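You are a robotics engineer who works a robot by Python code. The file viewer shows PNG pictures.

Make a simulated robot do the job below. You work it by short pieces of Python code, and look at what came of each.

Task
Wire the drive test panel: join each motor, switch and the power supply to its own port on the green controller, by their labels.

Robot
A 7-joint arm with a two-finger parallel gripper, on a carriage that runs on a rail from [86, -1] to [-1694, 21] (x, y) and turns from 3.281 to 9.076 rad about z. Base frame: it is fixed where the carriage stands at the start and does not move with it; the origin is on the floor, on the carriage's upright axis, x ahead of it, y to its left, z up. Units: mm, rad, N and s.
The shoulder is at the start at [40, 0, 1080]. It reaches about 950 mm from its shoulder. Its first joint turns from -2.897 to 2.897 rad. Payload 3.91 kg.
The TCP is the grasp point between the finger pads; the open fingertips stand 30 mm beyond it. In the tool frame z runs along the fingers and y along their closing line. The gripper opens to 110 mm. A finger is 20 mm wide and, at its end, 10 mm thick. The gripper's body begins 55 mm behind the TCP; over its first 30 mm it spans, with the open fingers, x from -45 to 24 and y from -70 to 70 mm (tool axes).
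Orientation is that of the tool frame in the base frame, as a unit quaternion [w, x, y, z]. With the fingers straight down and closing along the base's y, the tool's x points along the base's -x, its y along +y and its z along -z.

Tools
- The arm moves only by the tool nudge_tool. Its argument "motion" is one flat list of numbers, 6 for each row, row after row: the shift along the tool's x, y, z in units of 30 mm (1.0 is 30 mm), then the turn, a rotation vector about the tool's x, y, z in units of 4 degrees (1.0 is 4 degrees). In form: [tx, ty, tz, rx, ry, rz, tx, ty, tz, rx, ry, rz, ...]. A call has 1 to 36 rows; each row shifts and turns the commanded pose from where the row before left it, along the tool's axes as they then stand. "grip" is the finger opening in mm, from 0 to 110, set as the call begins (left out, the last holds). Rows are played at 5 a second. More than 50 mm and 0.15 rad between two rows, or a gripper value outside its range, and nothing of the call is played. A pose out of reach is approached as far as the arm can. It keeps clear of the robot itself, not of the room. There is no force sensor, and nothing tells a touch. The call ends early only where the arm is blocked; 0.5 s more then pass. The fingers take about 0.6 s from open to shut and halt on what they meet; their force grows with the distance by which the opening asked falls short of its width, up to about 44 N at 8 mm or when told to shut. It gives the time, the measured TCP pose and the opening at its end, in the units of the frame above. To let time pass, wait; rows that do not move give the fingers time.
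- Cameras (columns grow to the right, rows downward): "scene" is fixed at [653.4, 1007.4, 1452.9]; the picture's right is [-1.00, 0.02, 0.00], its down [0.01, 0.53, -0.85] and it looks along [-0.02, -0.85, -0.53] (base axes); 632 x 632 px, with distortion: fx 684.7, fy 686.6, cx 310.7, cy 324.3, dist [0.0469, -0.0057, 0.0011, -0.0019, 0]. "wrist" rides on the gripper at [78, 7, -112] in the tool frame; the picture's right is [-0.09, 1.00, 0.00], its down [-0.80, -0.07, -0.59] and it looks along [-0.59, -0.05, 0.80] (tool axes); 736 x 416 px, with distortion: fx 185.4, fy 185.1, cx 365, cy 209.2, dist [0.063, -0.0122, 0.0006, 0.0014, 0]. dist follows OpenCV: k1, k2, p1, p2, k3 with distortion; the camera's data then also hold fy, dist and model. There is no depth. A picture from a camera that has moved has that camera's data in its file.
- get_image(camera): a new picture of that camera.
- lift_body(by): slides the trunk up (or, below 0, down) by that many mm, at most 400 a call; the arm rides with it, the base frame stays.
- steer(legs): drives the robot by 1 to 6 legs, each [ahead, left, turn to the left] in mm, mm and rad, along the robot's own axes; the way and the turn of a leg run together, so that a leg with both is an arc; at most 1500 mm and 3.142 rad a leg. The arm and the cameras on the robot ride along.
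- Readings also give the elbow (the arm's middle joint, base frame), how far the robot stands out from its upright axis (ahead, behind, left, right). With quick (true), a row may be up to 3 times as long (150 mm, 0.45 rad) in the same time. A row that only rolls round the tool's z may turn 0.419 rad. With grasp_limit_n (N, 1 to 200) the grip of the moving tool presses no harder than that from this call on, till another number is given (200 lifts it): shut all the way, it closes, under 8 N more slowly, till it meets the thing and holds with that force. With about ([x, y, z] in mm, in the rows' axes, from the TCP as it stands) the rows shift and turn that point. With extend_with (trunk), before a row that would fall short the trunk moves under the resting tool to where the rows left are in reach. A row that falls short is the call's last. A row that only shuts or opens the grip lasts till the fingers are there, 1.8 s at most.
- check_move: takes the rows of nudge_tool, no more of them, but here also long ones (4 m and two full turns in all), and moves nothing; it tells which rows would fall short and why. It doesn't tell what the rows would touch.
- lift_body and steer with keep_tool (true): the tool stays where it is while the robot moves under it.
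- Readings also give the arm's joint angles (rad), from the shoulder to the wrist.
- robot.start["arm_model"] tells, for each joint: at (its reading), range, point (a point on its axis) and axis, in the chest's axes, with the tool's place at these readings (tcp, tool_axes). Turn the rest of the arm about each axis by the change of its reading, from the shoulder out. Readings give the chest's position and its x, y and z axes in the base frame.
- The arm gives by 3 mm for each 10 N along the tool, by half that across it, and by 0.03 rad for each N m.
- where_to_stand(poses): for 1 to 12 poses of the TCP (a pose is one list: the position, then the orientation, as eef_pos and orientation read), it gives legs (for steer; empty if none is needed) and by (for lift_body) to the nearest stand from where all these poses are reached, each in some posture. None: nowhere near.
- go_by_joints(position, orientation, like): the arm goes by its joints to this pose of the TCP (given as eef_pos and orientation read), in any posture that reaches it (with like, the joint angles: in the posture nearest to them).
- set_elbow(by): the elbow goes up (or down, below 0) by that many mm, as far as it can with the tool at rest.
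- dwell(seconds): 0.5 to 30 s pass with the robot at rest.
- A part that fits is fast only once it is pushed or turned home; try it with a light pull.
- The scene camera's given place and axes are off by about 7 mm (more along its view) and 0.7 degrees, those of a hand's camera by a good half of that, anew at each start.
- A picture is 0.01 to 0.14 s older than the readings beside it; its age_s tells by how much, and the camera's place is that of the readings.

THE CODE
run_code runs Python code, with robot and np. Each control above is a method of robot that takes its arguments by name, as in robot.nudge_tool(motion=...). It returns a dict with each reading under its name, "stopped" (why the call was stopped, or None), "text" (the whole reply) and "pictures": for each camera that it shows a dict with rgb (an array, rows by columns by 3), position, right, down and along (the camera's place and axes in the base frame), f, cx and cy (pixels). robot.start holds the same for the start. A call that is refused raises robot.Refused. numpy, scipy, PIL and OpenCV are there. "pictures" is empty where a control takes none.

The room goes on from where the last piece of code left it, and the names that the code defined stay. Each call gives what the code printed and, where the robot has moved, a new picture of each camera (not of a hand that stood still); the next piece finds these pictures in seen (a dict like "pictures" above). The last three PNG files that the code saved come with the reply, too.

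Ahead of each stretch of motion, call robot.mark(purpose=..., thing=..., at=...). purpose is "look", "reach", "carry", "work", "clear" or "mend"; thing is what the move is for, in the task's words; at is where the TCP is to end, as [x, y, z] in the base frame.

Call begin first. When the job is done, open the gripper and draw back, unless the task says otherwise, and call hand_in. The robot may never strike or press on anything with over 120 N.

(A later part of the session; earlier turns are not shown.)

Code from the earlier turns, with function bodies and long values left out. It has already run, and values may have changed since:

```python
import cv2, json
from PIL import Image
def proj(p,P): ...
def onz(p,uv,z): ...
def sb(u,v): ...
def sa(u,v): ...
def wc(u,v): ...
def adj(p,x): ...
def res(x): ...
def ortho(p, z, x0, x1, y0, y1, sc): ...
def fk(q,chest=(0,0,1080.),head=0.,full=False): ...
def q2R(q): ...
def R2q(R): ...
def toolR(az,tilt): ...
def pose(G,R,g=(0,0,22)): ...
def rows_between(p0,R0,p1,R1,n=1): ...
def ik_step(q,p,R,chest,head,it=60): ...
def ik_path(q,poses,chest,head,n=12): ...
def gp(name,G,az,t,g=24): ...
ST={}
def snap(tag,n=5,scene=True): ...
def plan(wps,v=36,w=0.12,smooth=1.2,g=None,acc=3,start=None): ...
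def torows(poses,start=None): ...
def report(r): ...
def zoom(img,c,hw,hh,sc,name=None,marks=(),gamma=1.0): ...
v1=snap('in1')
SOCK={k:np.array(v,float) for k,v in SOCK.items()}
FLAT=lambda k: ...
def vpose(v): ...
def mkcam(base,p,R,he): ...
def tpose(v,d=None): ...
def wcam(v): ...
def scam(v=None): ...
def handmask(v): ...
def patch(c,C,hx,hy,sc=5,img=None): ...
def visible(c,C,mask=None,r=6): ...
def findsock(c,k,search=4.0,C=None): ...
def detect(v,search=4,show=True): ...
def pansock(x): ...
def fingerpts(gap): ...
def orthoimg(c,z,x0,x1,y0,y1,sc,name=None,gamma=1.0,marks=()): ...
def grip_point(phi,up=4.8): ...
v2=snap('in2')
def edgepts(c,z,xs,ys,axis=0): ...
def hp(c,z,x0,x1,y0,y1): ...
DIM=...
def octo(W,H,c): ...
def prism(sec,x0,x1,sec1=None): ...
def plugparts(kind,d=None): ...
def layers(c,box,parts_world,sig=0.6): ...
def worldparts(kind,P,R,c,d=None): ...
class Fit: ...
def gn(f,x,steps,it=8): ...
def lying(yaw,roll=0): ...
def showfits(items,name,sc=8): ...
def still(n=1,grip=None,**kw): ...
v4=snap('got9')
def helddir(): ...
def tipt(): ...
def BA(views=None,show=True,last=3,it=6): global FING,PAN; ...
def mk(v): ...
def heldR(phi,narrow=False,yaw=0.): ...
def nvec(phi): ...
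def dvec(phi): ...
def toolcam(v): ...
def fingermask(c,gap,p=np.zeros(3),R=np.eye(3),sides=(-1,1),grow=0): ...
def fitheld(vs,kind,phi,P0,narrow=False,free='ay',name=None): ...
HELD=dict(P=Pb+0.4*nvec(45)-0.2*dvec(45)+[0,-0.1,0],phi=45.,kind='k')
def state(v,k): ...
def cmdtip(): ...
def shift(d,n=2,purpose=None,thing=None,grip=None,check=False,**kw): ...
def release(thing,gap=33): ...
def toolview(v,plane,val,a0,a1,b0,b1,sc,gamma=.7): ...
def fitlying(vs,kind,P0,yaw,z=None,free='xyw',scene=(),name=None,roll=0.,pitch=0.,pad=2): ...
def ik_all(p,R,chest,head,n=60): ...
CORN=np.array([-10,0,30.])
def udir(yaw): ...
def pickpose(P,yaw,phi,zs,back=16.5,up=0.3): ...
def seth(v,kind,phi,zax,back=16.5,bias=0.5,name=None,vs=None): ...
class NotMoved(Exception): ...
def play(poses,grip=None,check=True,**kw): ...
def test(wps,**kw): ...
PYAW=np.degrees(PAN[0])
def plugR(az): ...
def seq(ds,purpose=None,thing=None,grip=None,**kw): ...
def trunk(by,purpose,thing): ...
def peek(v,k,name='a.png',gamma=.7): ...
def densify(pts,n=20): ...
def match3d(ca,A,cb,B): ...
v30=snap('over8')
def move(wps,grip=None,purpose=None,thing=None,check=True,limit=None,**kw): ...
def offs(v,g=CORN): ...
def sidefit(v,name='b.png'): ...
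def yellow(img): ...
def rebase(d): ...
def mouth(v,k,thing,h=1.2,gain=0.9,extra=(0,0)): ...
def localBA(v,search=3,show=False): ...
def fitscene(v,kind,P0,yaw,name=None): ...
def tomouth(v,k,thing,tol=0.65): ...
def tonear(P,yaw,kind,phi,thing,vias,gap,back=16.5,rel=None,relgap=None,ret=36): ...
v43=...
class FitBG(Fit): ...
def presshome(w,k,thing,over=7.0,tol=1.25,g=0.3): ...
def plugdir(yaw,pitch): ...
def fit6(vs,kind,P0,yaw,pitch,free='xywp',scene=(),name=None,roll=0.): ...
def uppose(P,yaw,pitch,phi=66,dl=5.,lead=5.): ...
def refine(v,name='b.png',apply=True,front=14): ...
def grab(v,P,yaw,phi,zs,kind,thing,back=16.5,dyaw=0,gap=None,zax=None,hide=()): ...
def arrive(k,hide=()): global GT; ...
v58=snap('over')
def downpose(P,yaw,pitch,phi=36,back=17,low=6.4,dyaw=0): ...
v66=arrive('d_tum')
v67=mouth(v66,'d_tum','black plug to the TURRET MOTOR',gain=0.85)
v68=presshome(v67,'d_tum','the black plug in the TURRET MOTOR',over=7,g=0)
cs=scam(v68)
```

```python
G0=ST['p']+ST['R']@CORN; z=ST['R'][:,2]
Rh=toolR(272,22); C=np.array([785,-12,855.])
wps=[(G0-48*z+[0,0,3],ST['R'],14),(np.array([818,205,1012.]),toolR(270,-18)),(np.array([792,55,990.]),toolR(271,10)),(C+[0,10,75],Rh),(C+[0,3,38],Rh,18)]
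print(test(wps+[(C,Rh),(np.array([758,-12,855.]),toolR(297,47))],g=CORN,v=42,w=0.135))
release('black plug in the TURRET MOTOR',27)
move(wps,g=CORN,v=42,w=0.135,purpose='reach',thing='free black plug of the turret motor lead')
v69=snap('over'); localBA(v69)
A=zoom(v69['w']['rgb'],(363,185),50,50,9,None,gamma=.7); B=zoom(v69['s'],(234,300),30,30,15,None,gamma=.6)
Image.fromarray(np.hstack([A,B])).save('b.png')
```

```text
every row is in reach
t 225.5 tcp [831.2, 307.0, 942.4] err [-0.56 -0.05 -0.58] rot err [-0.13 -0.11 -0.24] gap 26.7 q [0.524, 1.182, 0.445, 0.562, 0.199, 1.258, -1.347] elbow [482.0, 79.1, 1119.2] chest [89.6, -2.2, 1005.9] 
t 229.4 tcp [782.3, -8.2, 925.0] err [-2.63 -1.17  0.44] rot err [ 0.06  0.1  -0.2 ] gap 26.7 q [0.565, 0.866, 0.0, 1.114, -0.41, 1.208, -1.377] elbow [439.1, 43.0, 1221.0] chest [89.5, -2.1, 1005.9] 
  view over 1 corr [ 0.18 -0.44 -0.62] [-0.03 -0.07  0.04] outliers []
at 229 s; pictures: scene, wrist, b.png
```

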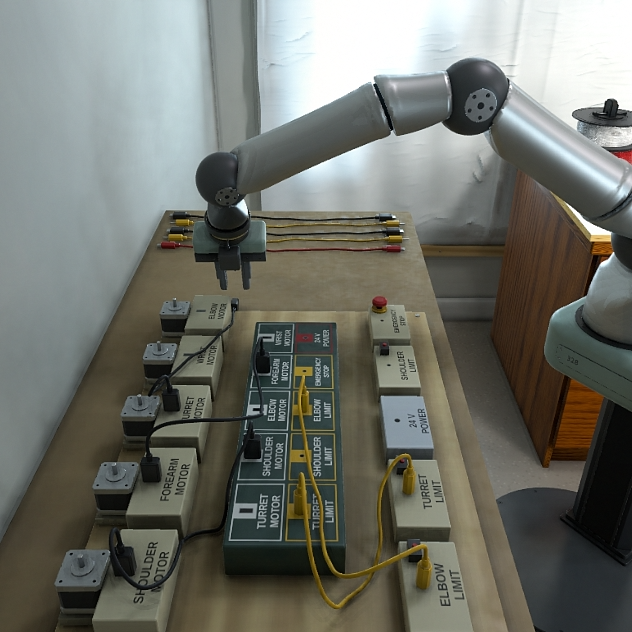

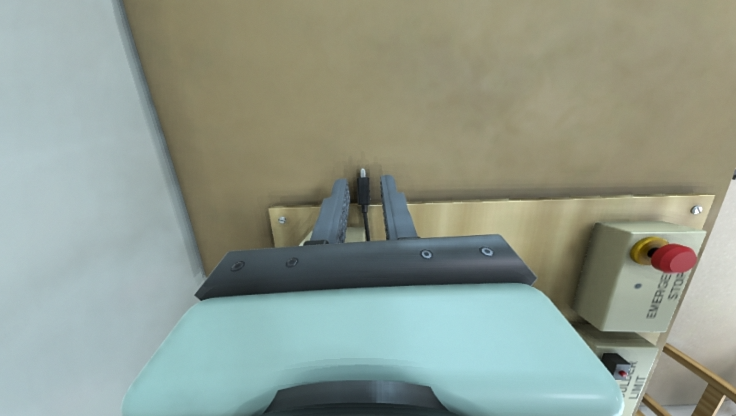

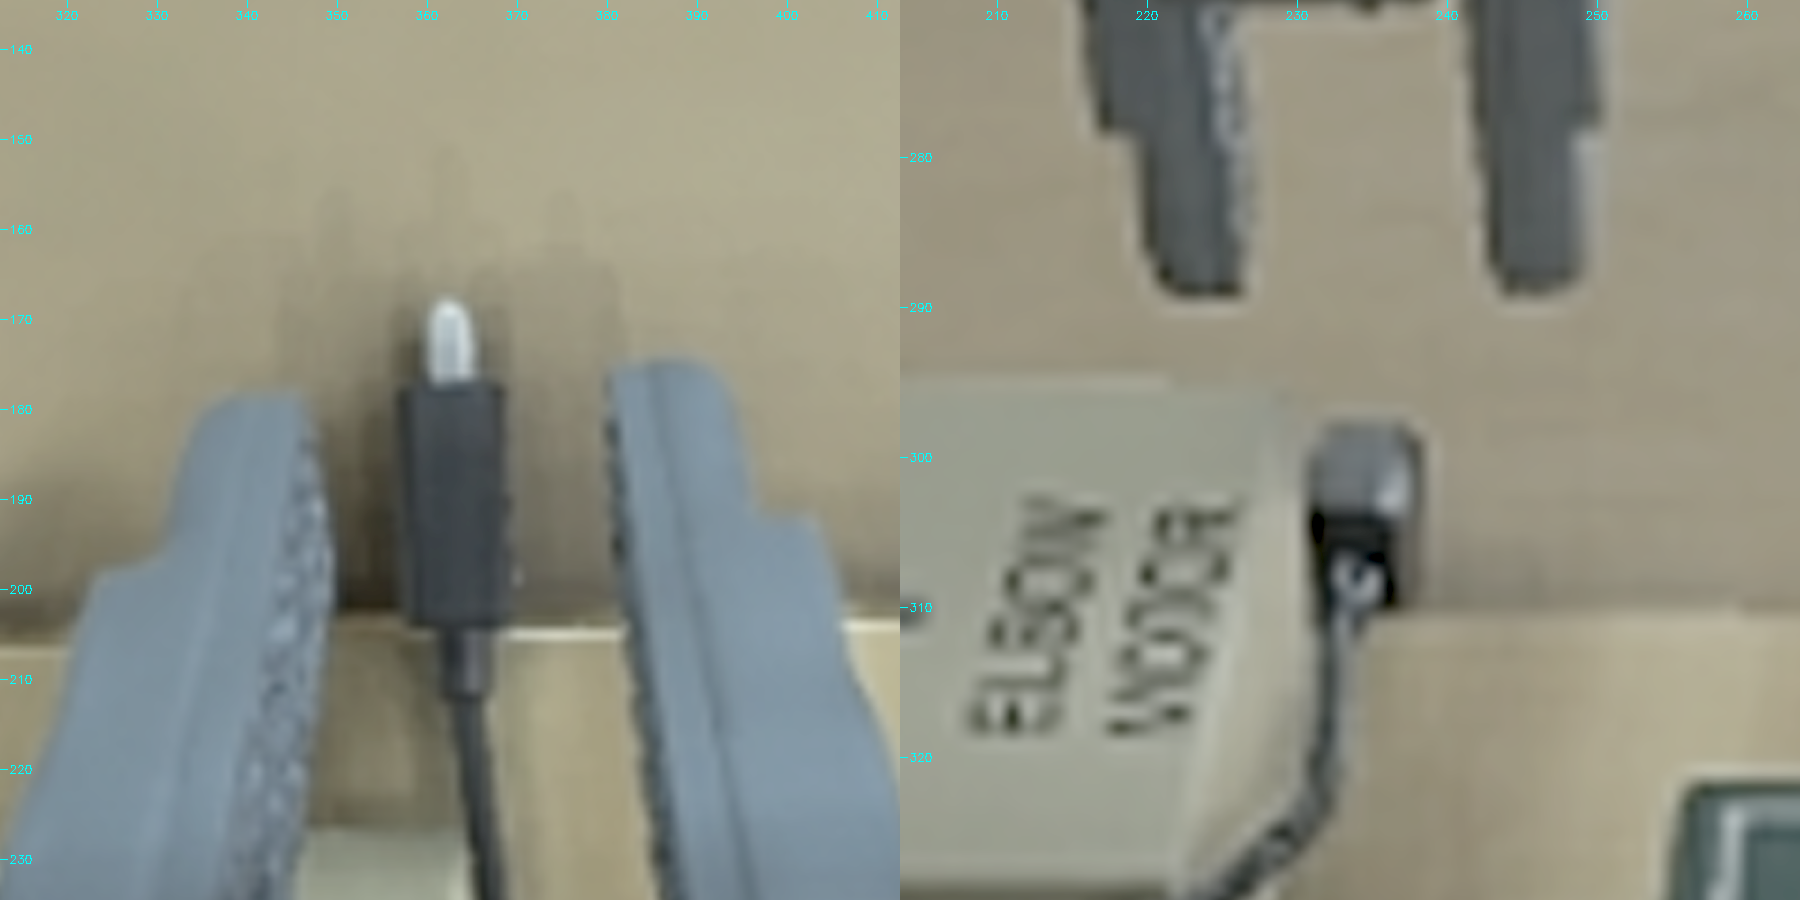

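```python
P,yaw,pitch=fit6([v69],'k',[783,-23,860],272,8,free='xyzwp',scene=[v69],name='a.png',roll=90)[:3]
cw=wcam(v69)
print('board edge',onz(cw,[(315,206.8),(352,205.6),(378,204.8),(410,204)],861))
print('box corner',onz(cw,[(365.5,226.5),(347,226.8)],906.4))
zoom(v69['s'],(190,365),70,70,7,'b.png',gamma=.6)
```

```text
front [785.39 -23.92 860.51] yaw 275.1 pitch 6.9 roll 90.0 rms 1.18
board edge [[839.44   5.4  861.  ]
 [798.78   5.82 861.  ]
 [770.52   6.17 861.  ]
 [736.42   6.79 861.  ]]
box corner [[782.99  14.09 906.4 ]
 [798.96  13.72 906.4 ]]
at 229 s; pictures: a.png, b.png
```

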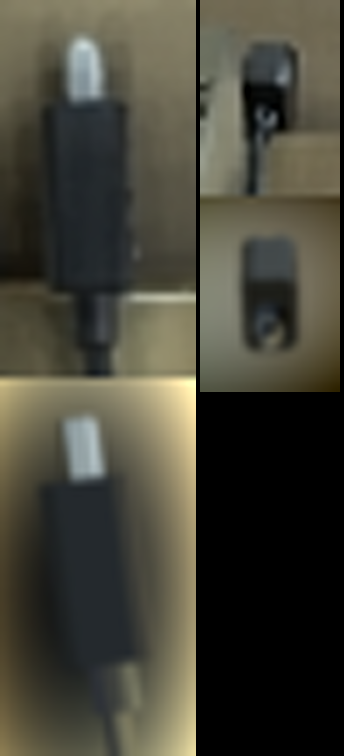

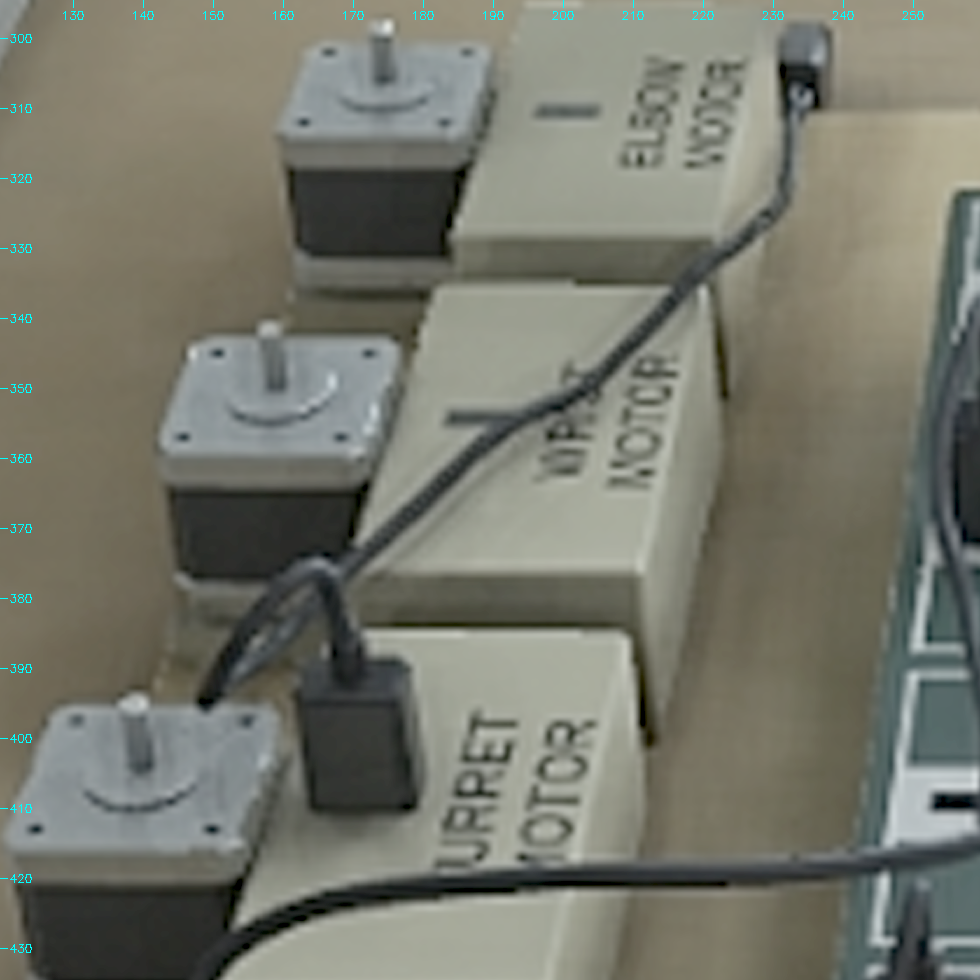

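```python
a,b=onz(cw,(362.6,177.2),869.8)[0],onz(cw,(363.6,204),873)[0]; print(a,b,np.degrees(np.arctan2(a[1]-b[1],a[0]-b[0]))%360)
o=offs(v69); print(o)
C0=np.array([(a[0]+b[0])/2,a[1]+1.1+17,854.3]); C1=np.array([758.,-10,854.3])
w1=[(C0+0.6*o,toolR(271.5,22))]
w2=[(np.array([768,-8.5,854.3])+0.6*o,toolR(285,28)),(C1+0.6*o,toolR(295,47))]
print(test(w1+w2,g=CORN,v=8,w=0.07))
move(w1,g=CORN,v=12,purpose='reach',thing='free black plug of the turret motor lead')
move(w2,g=CORN,v=8,w=0.075,grip=15,purpose='work',thing='slide the free black plug clear of the elbow motor box')
v70=snap('slid'); localBA(v70)
A=zoom(v70['w']['rgb'],(363,185),50,50,9,None,gamma=.7); B=zoom(v70['s'],(250,300),30,30,15,None,gamma=.6)
Image.fromarray(np.hstack([A,B])).save('b.png')
```

```text
[785.08 -24.88 869.8 ] [785.39   1.84 873.  ] 269.3411224922536
[ 2.37  0.78 -0.24]
every row is in reach
t 231.1 tcp [785.5, -5.8, 885.8] err [-1.11 -1.46  0.08] rot err [ 0.06  0.01 -0.18] gap 26.7 q [0.557, 0.922, -0.007, 1.122, -0.414, 1.152, -1.342] elbow [447.3, 47.5, 1202.5] chest [89.6, -2.1, 1005.9] 
t 233.9 tcp [752.6, 4.2, 880.6] err [-0.43  0.03 -1.33] rot err [-0.35 -0.12 -0.31] gap 14.6 q [0.255, 0.806, -0.255, 1.562, -0.913, 0.822, -1.129] elbow [402.7, 125.3, 1241.8] chest [89.6, -2.0, 1005.9] 
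  view slid 1 corr [ 0.24 -0.34  0.03] [ 0.01  0.   -0.02] outliers []
at 234 s; pictures: scene, wrist, b.png
```

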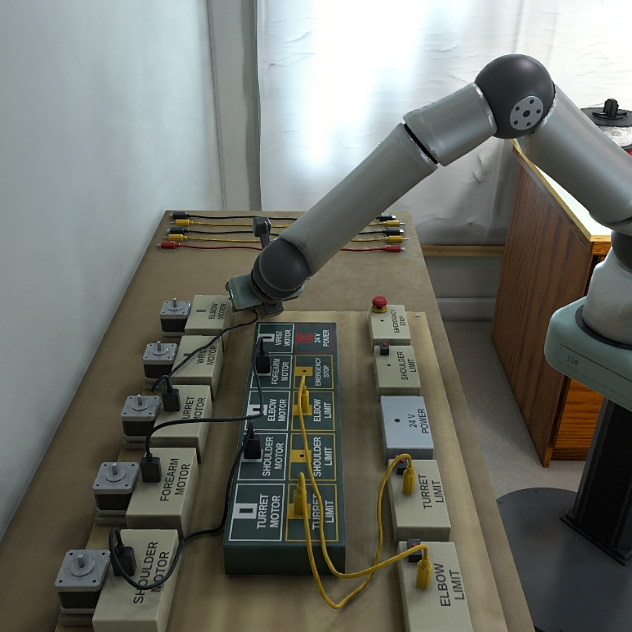

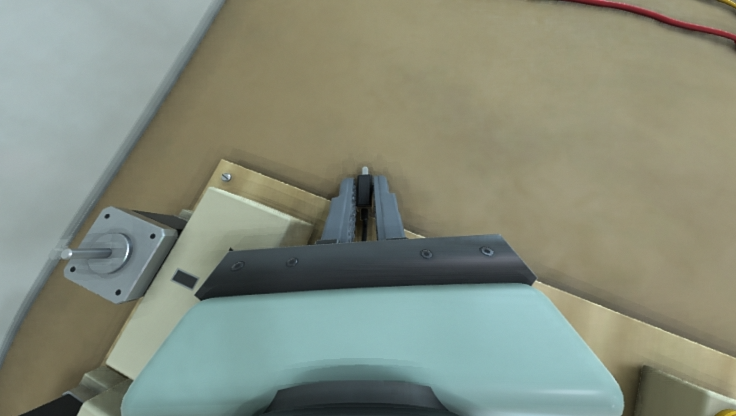

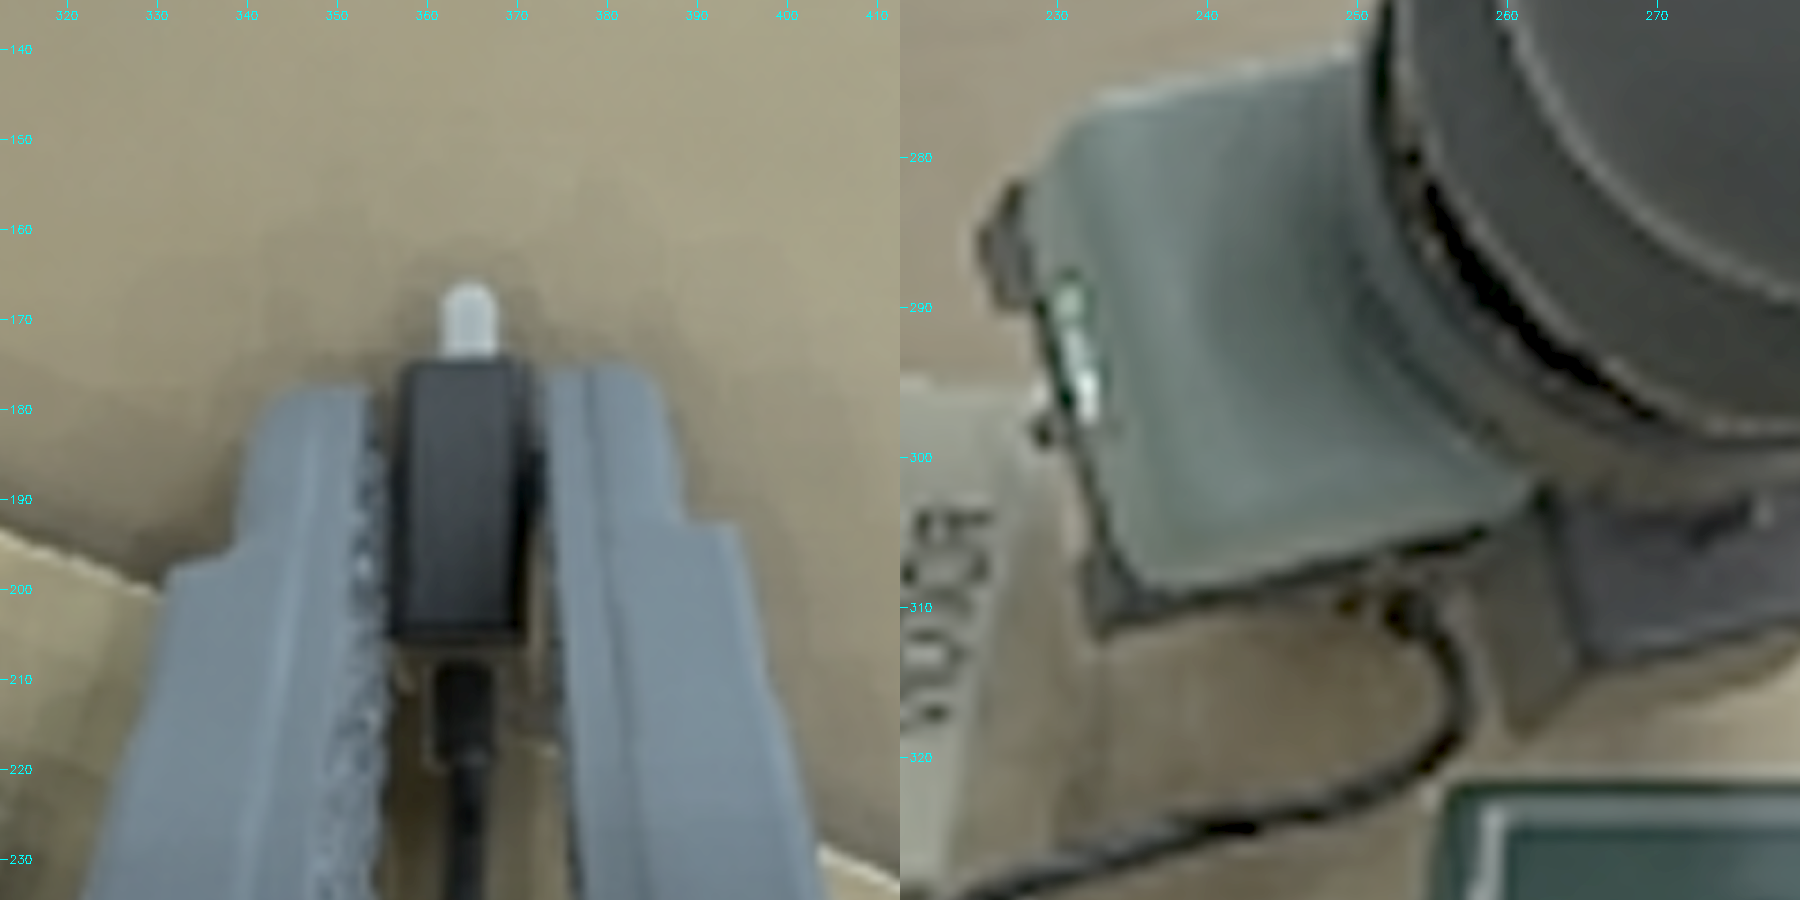

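```python
p,Rm=tpose(v70); print('corner',p+Rm@CORN)
for z0,pt in [(859.8,6),(860.3,10),(860.5,14)]:
    Pq,yw,pq=fit6([v70],'k',[764.5,-24,z0],290,pt,free='xyw',name='a.png' if pt==10 else None,roll=90)[:3]
    Pt=Rm.T@(Pq-p); ph=43-pt; print(pt,Pt,'ahead',(Pt-CORN)@dvec(ph),'delta',(Pt-CORN)@nvec(ph))
```

```text
corner [758.3   -9.83 851.56]
front [762.52 -22.25 859.8 ] yaw 287.0 pitch 6.0 roll 90.0 rms 0.76
6 [ 4.91  1.36 33.99] ahead 12.153980888212109 delta 9.506803108141767
front [762.29 -21.55 860.3 ] yaw 287.2 pitch 10.0 roll 90.0 rms 0.77
10 [ 4.78  1.28 33.11] ahead 10.655125058968297 delta 10.700495384371605
front [762.12 -20.97 860.5 ] yaw 287.1 pitch 14.0 roll 90.0 rms 0.80
14 [ 4.52  1.2  32.53] ahead 9.251453936735912 delta 11.469313595441692
at 234 s; pictures: a.png
```

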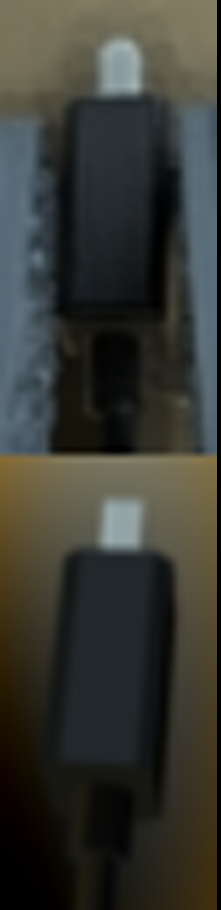

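```python
G0=ST['p']+ST['R']@CORN
move([(G0-4.5*udir(294)+[0,0,3.3],toolR(294,45.5))],g=CORN,v=3,w=0.02,purpose='reach',thing='free black plug of the turret motor lead')
still(1,0)
v71=snap('got'); localBA(v71)
p,Rm=tpose(v71); print('corner',p+Rm@CORN)
for z0,pt in [(859.8,6),(860.3,10),(860.5,14)]:
    Pq,yw,pq=fit6([v71],'k',[763,-22,z0],294,pt,free='xyw',name='a.png' if pt==10 else None,roll=90)[:3]
    Pt=Rm.T@(Pq-p); ph=44.5-pt; print(pt,Pt,'ahead',(Pt-CORN)@dvec(ph),'delta',(Pt-CORN)@nvec(ph))
zoom(v71['w']['rgb'],(363,185),50,50,9,'b.png',gamma=.7)
```

```text
t 234.9 tcp [749.6, 6.1, 882.4] err [-2.14 -1.63 -3.22] rot err [-0.28 -0.41 -0.13] gap 14.6 q [0.267, 0.794, -0.239, 1.559, -0.883, 0.833, -1.147] elbow [404.1, 120.7, 1247.2] chest [89.6, -2.2, 1005.9] 
t 236.1 tcp [749.6, 6.4, 882.6] err [-2.14 -1.33 -3.02] rot err [-0.09 -0.28 -0.36] gap 11.7 q [0.267, 0.794, -0.237, 1.559, -0.881, 0.833, -1.147] elbow [401.6, 118.4, 1249.4] chest [89.6, -2.1, 1005.9] 
corner [756.06  -6.98 854.79]
front [762.92 -22.98 859.8 ] yaw 290.2 pitch 6.0 roll 90.0 rms 0.94
6 [ 5.74  0.15 38.96] ahead 16.809059190255336 delta 6.739464457025952
front [763.76 -22.26 860.3 ] yaw 282.7 pitch 10.0 roll 90.0 rms 0.87
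10 [ 5.87 -0.91 38.39] ahead 15.898913286772292 delta 8.329194163555618
front [763.42 -21.74 860.5 ] yaw 283.4 pitch 14.0 roll 90.0 rms 0.87
14 [ 5.59 -0.81 37.81] ahead 14.636268722656213 delta 9.466671191082245
at 236 s; pictures: scene, wrist, a.png, b.png
```

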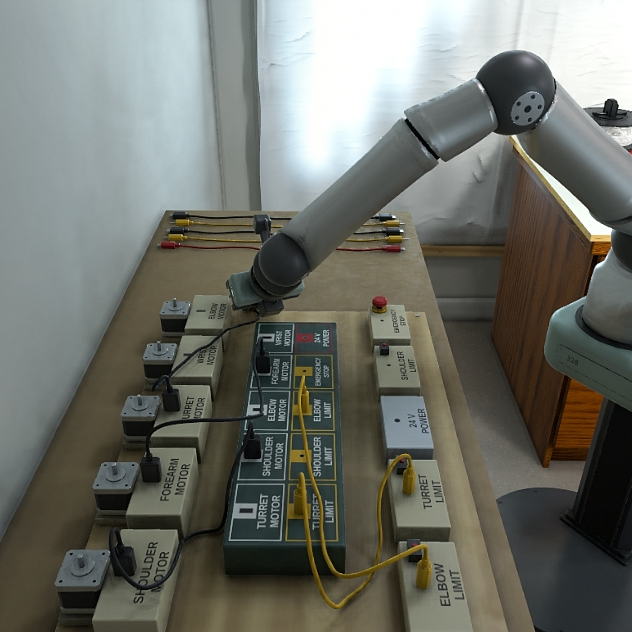

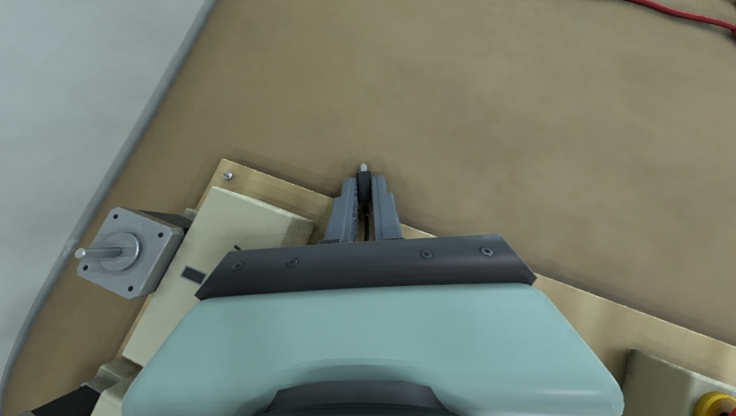

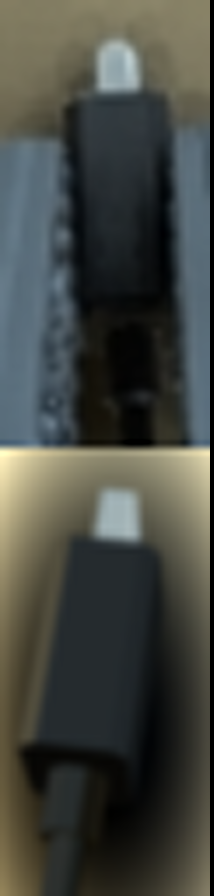

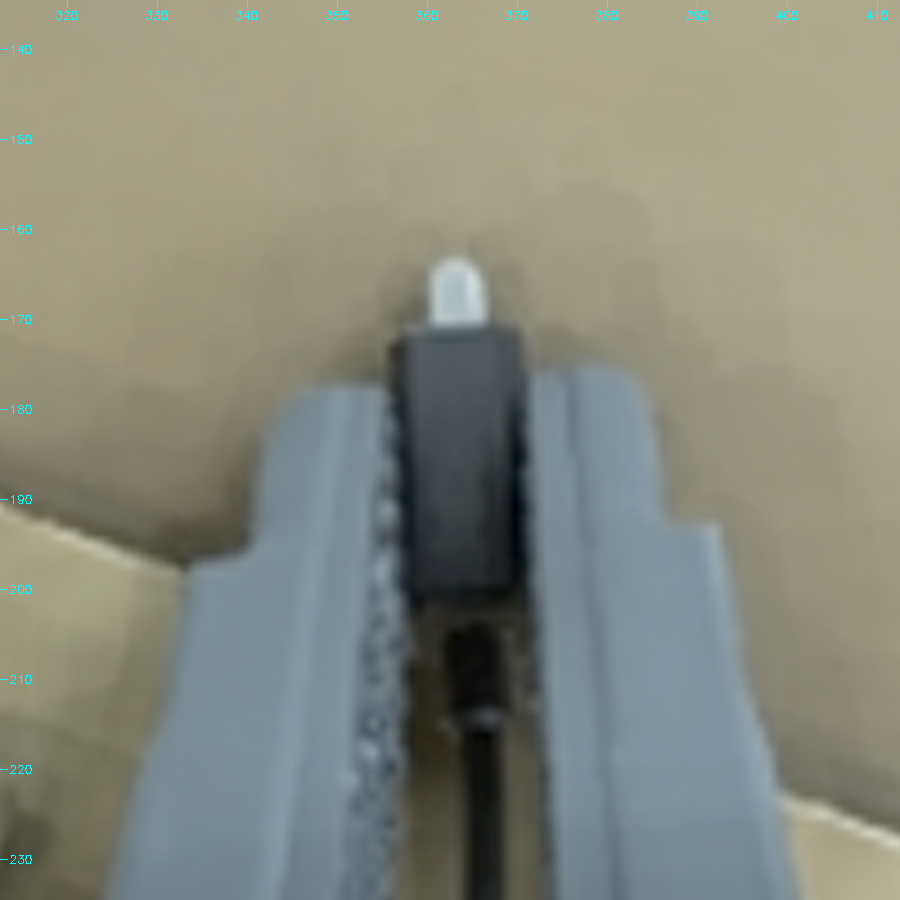

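```python
Pw,q,_=fitheld([v71],'k',37.0,np.array([5.75,0.15,38.75]),narrow=True,free='ay',name='c.png'); print(Pw,q)
HELD.update(P=Pw,phi=37.0,kind='k',narrow=True)
GT=tipt(); T0=cmdtip(); S=SOCK['p_tum']; RP=plugR(180+PYAW); print(T0,GT)
wps=[(T0+[-2,-2,50],toolR(294,42),22),((764,30,990),toolR(280,10)),((775,170,1110),toolR(250,-22)),((780,350,1180),toolR(220,-37)),((757,515,1120),toolR(192,-37)),(S+[6,8,100],toolR(181,-37)),(S+[0,0,42],RP,22),(S+[0,0,8],RP,12)]
print(test(wps,v=42,w=0.135))
move(wps,v=42,w=0.135,purpose='carry',thing='black plug to the TURRET MOTOR port')
v72=snap('near_p_tum'); localBA(v72,4); state(v72,'p_tum'); peek(v72,'p_tum')
```

```text
[ 5.71  0.27 38.69] {'a': np.float64(-0.07), 'y': np.float64(0.12)}
[767.89 -29.22 861.42] [11.    0.27 45.72]
every row is in reach
t 243.0 tcp [703.2, 492.0, 956.3] err [-2.23 -2.09 -1.23] rot err [-0.04 -0.2   0.12] gap 11.7 q [-0.377, 0.883, -0.408, 1.131, -0.227, 0.721, 0.963] elbow [305.2, 283.1, 1219.0] chest [89.6, -2.1, 1005.9] 
  view near_p_tum 3 corr [-0.13 -0.67 -0.09] [0.02 0.02 0.14] outliers []
near_p_tum tip-socket [-2.33 -2.08  6.36] lean deg [ 0.18 -0.01] closing line az 89.61 cmd-vision [2.31 2.05 1.64]
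at 243 s; pictures: scene, wrist, c.png, a.png
```

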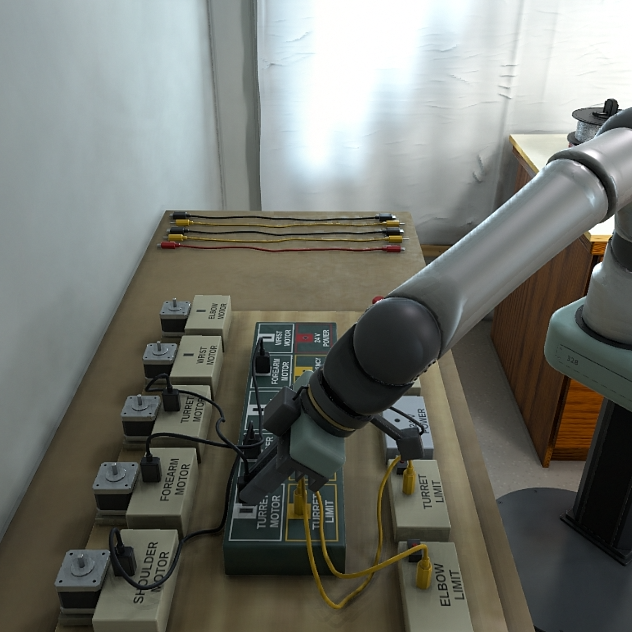

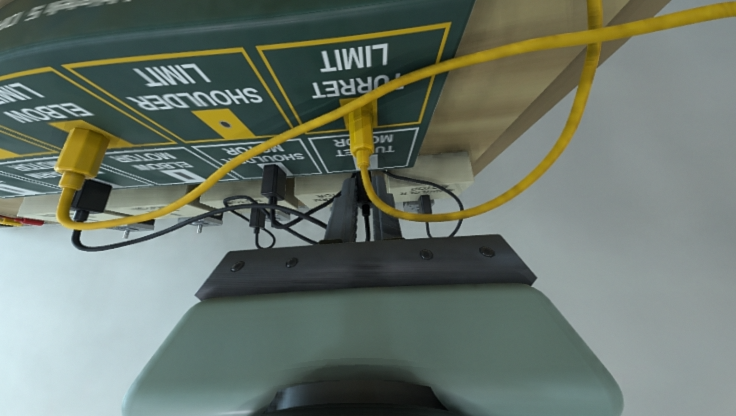

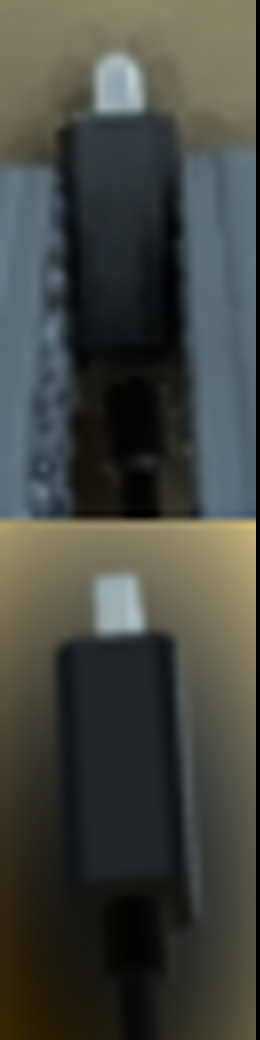

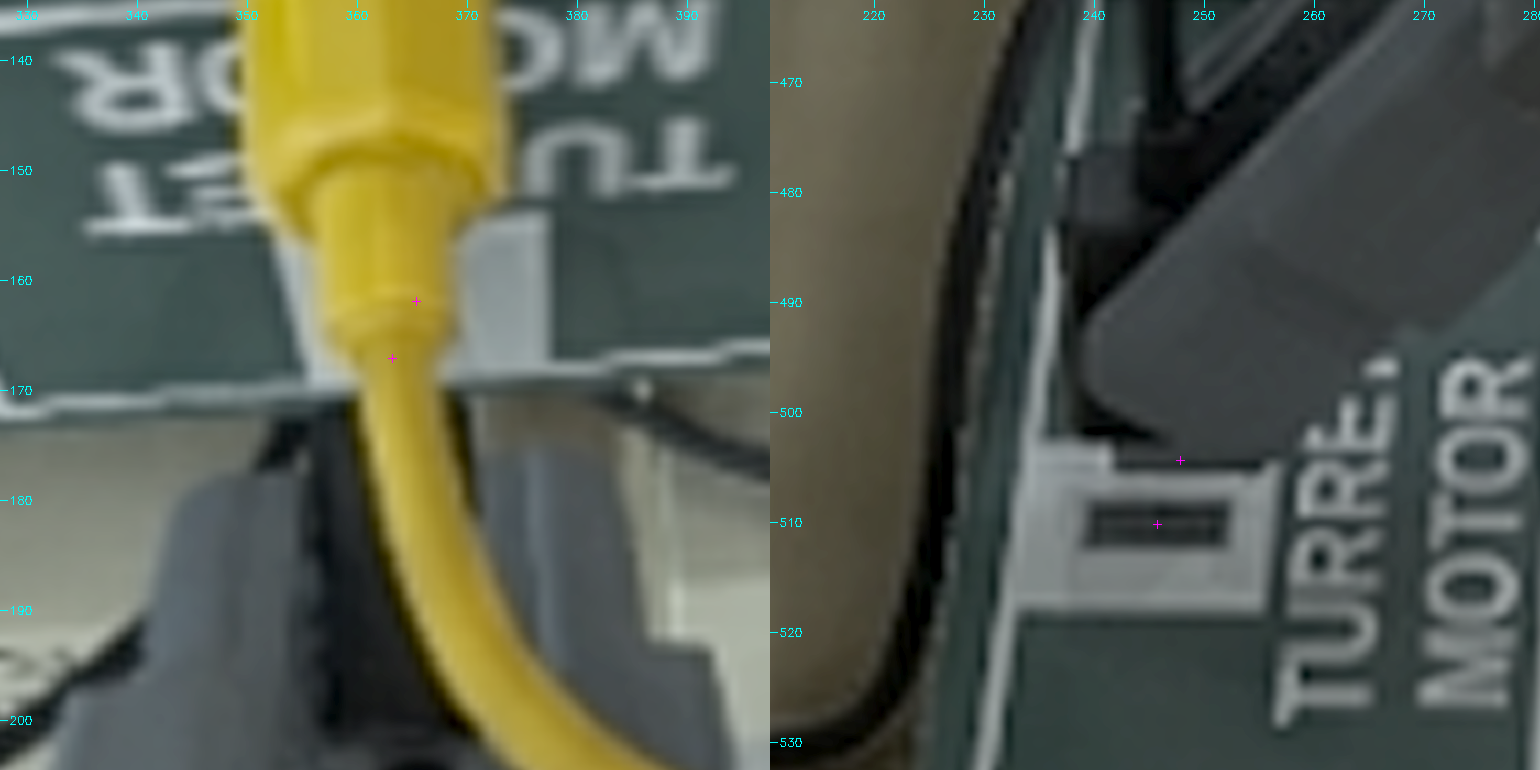

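```python
def outline(v,name='a.png',sc=24,hw=20,hh=24,gamma=.45,k=None):
    p,R=tpose(v); cs=scam(v); D=DIM[HELD['kind']]; d=R@dvec(HELD['phi']); n=R@nvec(HELD['phi']); y=R[:,1]; F=p+R@HELD['P']
    a,b=(n,y) if HELD.get('narrow') else (y,n)
    def box(s0,s1,w,h): return [[F+s*d+i*w/2*a+j*h/2*b for i,j in ((1,1),(1,-1),(-1,-1),(-1,1))] for s in (s0,s1)]
    c=proj(cs,[F-8*d])[0]; x0,y0=int(round(c[0]-hw)),int(round(c[1]-hh))
    A=zoom(v['s'],c,hw,hh,sc,None,gamma=gamma); B=A.copy()
    T=lambda X:tuple(np.round((proj(cs,[X])[0]-[x0,y0])*sc+(sc-1)/2).astype(int))
    for bx in (box(0,-D['L'],D['W'],D['H']),box(0,D['tl'],D['tw'],D['th']),box(-D['L'],-D['L']-D['bl'],D['bd'],D['bd'])):
        for i in range(4):
            for r in bx: cv2.line(B,T(r[i]),T(r[(i+1)%4]),(255,0,255),1)
            cv2.line(B,T(bx[0][i]),T(bx[1][i]),(255,0,255),1)
    Image.fromarray(np.hstack([A,B])).save(name)
outline(v72)
```

```text
at 243 s; pictures: a.png
```

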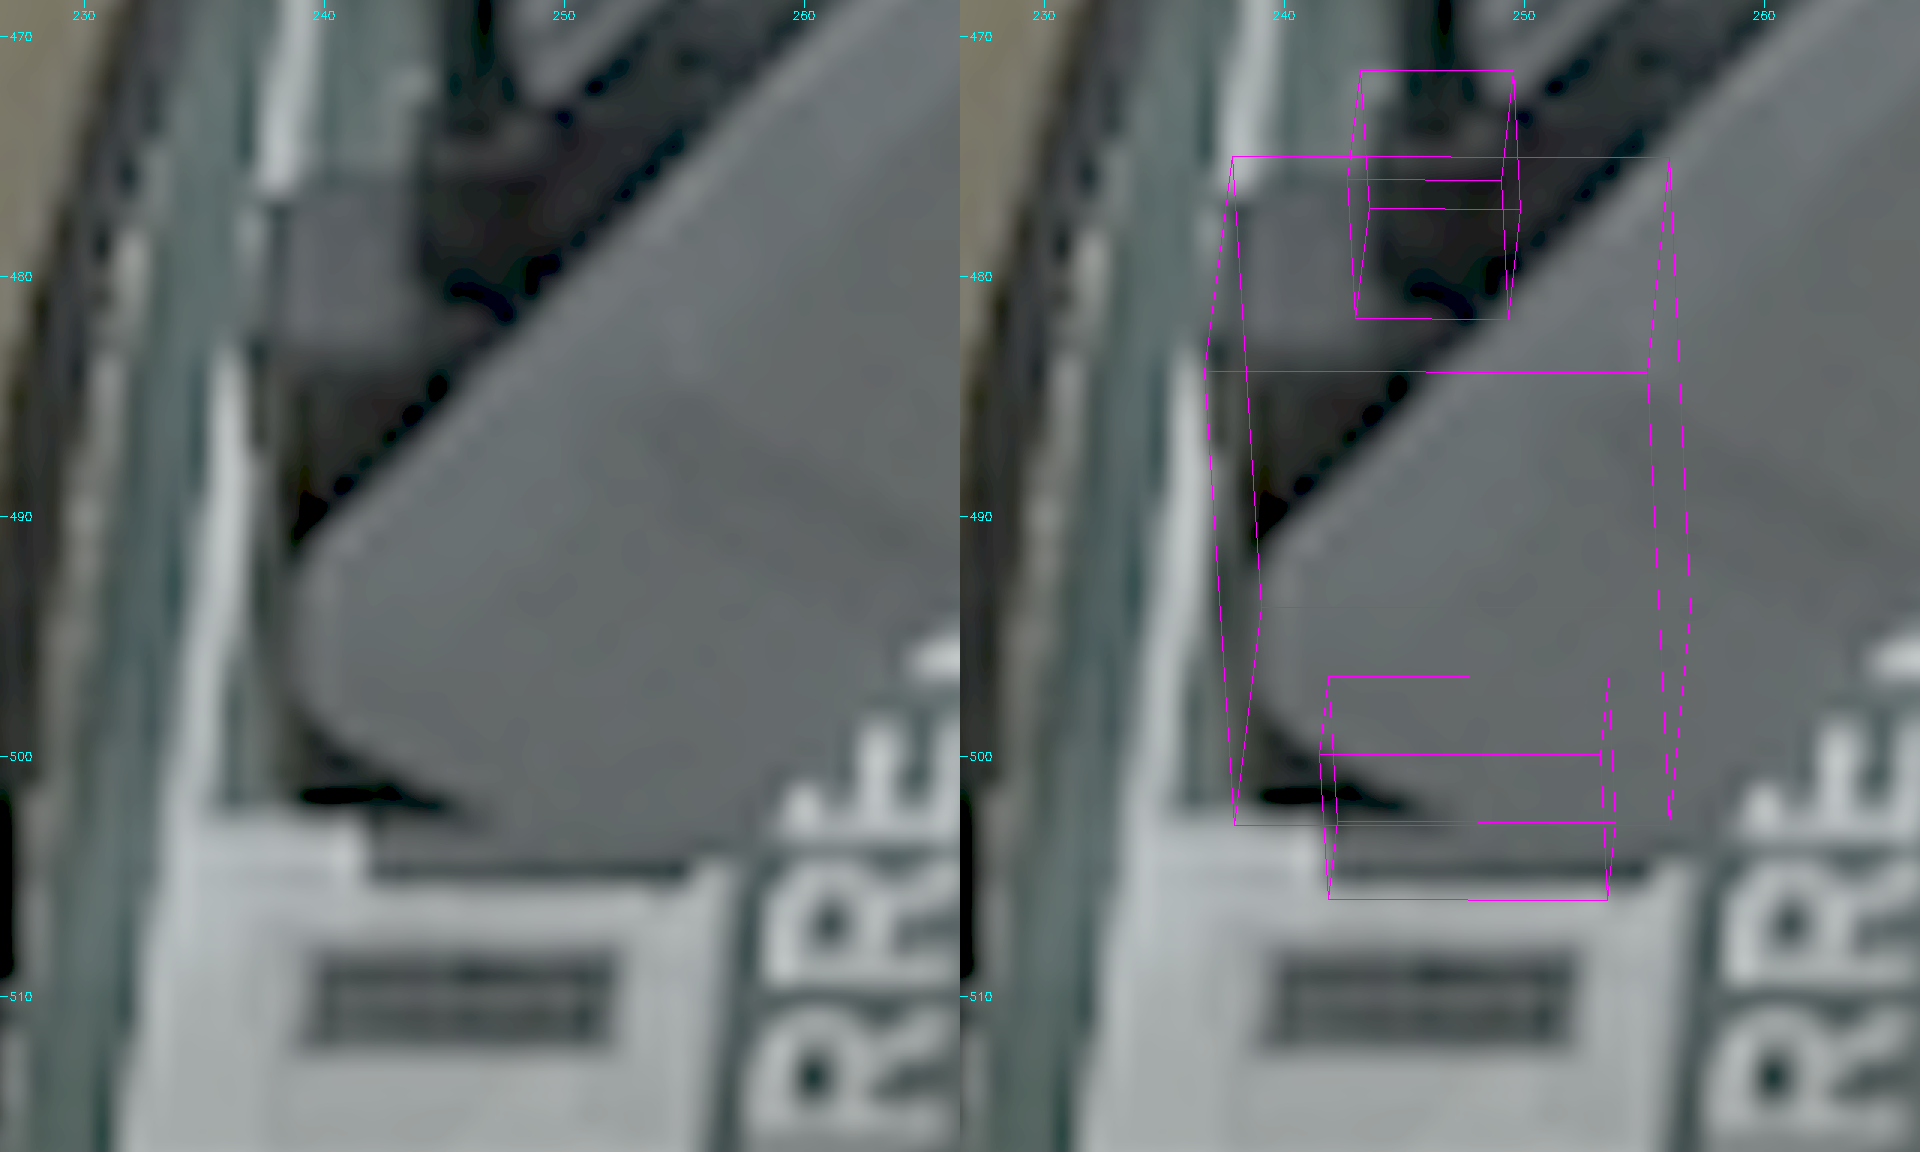

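```python
v73=mouth(v72,'p_tum','black plug to the TURRET MOTOR port',gain=0.85)
outline(v73,'b.png')
```

```text
near_p_tum tip-socket [-2.33 -2.08  6.36] lean deg [ 0.18 -0.01] closing line az 89.61 cmd-vision [2.31 2.05 1.64]
t 243.8 tcp [704.9, 493.4, 949.3] err [-2.5  -2.45 -3.07] rot err [ 0.04 -0.2   0.27] gap 11.7 q [-0.374, 0.899, -0.407, 1.119, -0.225, 0.717, 0.967] elbow [305.7, 285.8, 1214.0] chest [89.5, -2.1, 1005.9] 
  view mouth_p_tum 3 corr [ 0.13 -0.29  0.39] [-0.07 -0.03  0.05] outliers []
mouth_p_tum tip-socket [ 0.46 -0.41 -0.13] lean deg [ 0.22 -0.08] closing line az 89.54 cmd-vision [1.51 2.13 2.99]
at 244 s; pictures: scene, wrist, a.png, b.png
```

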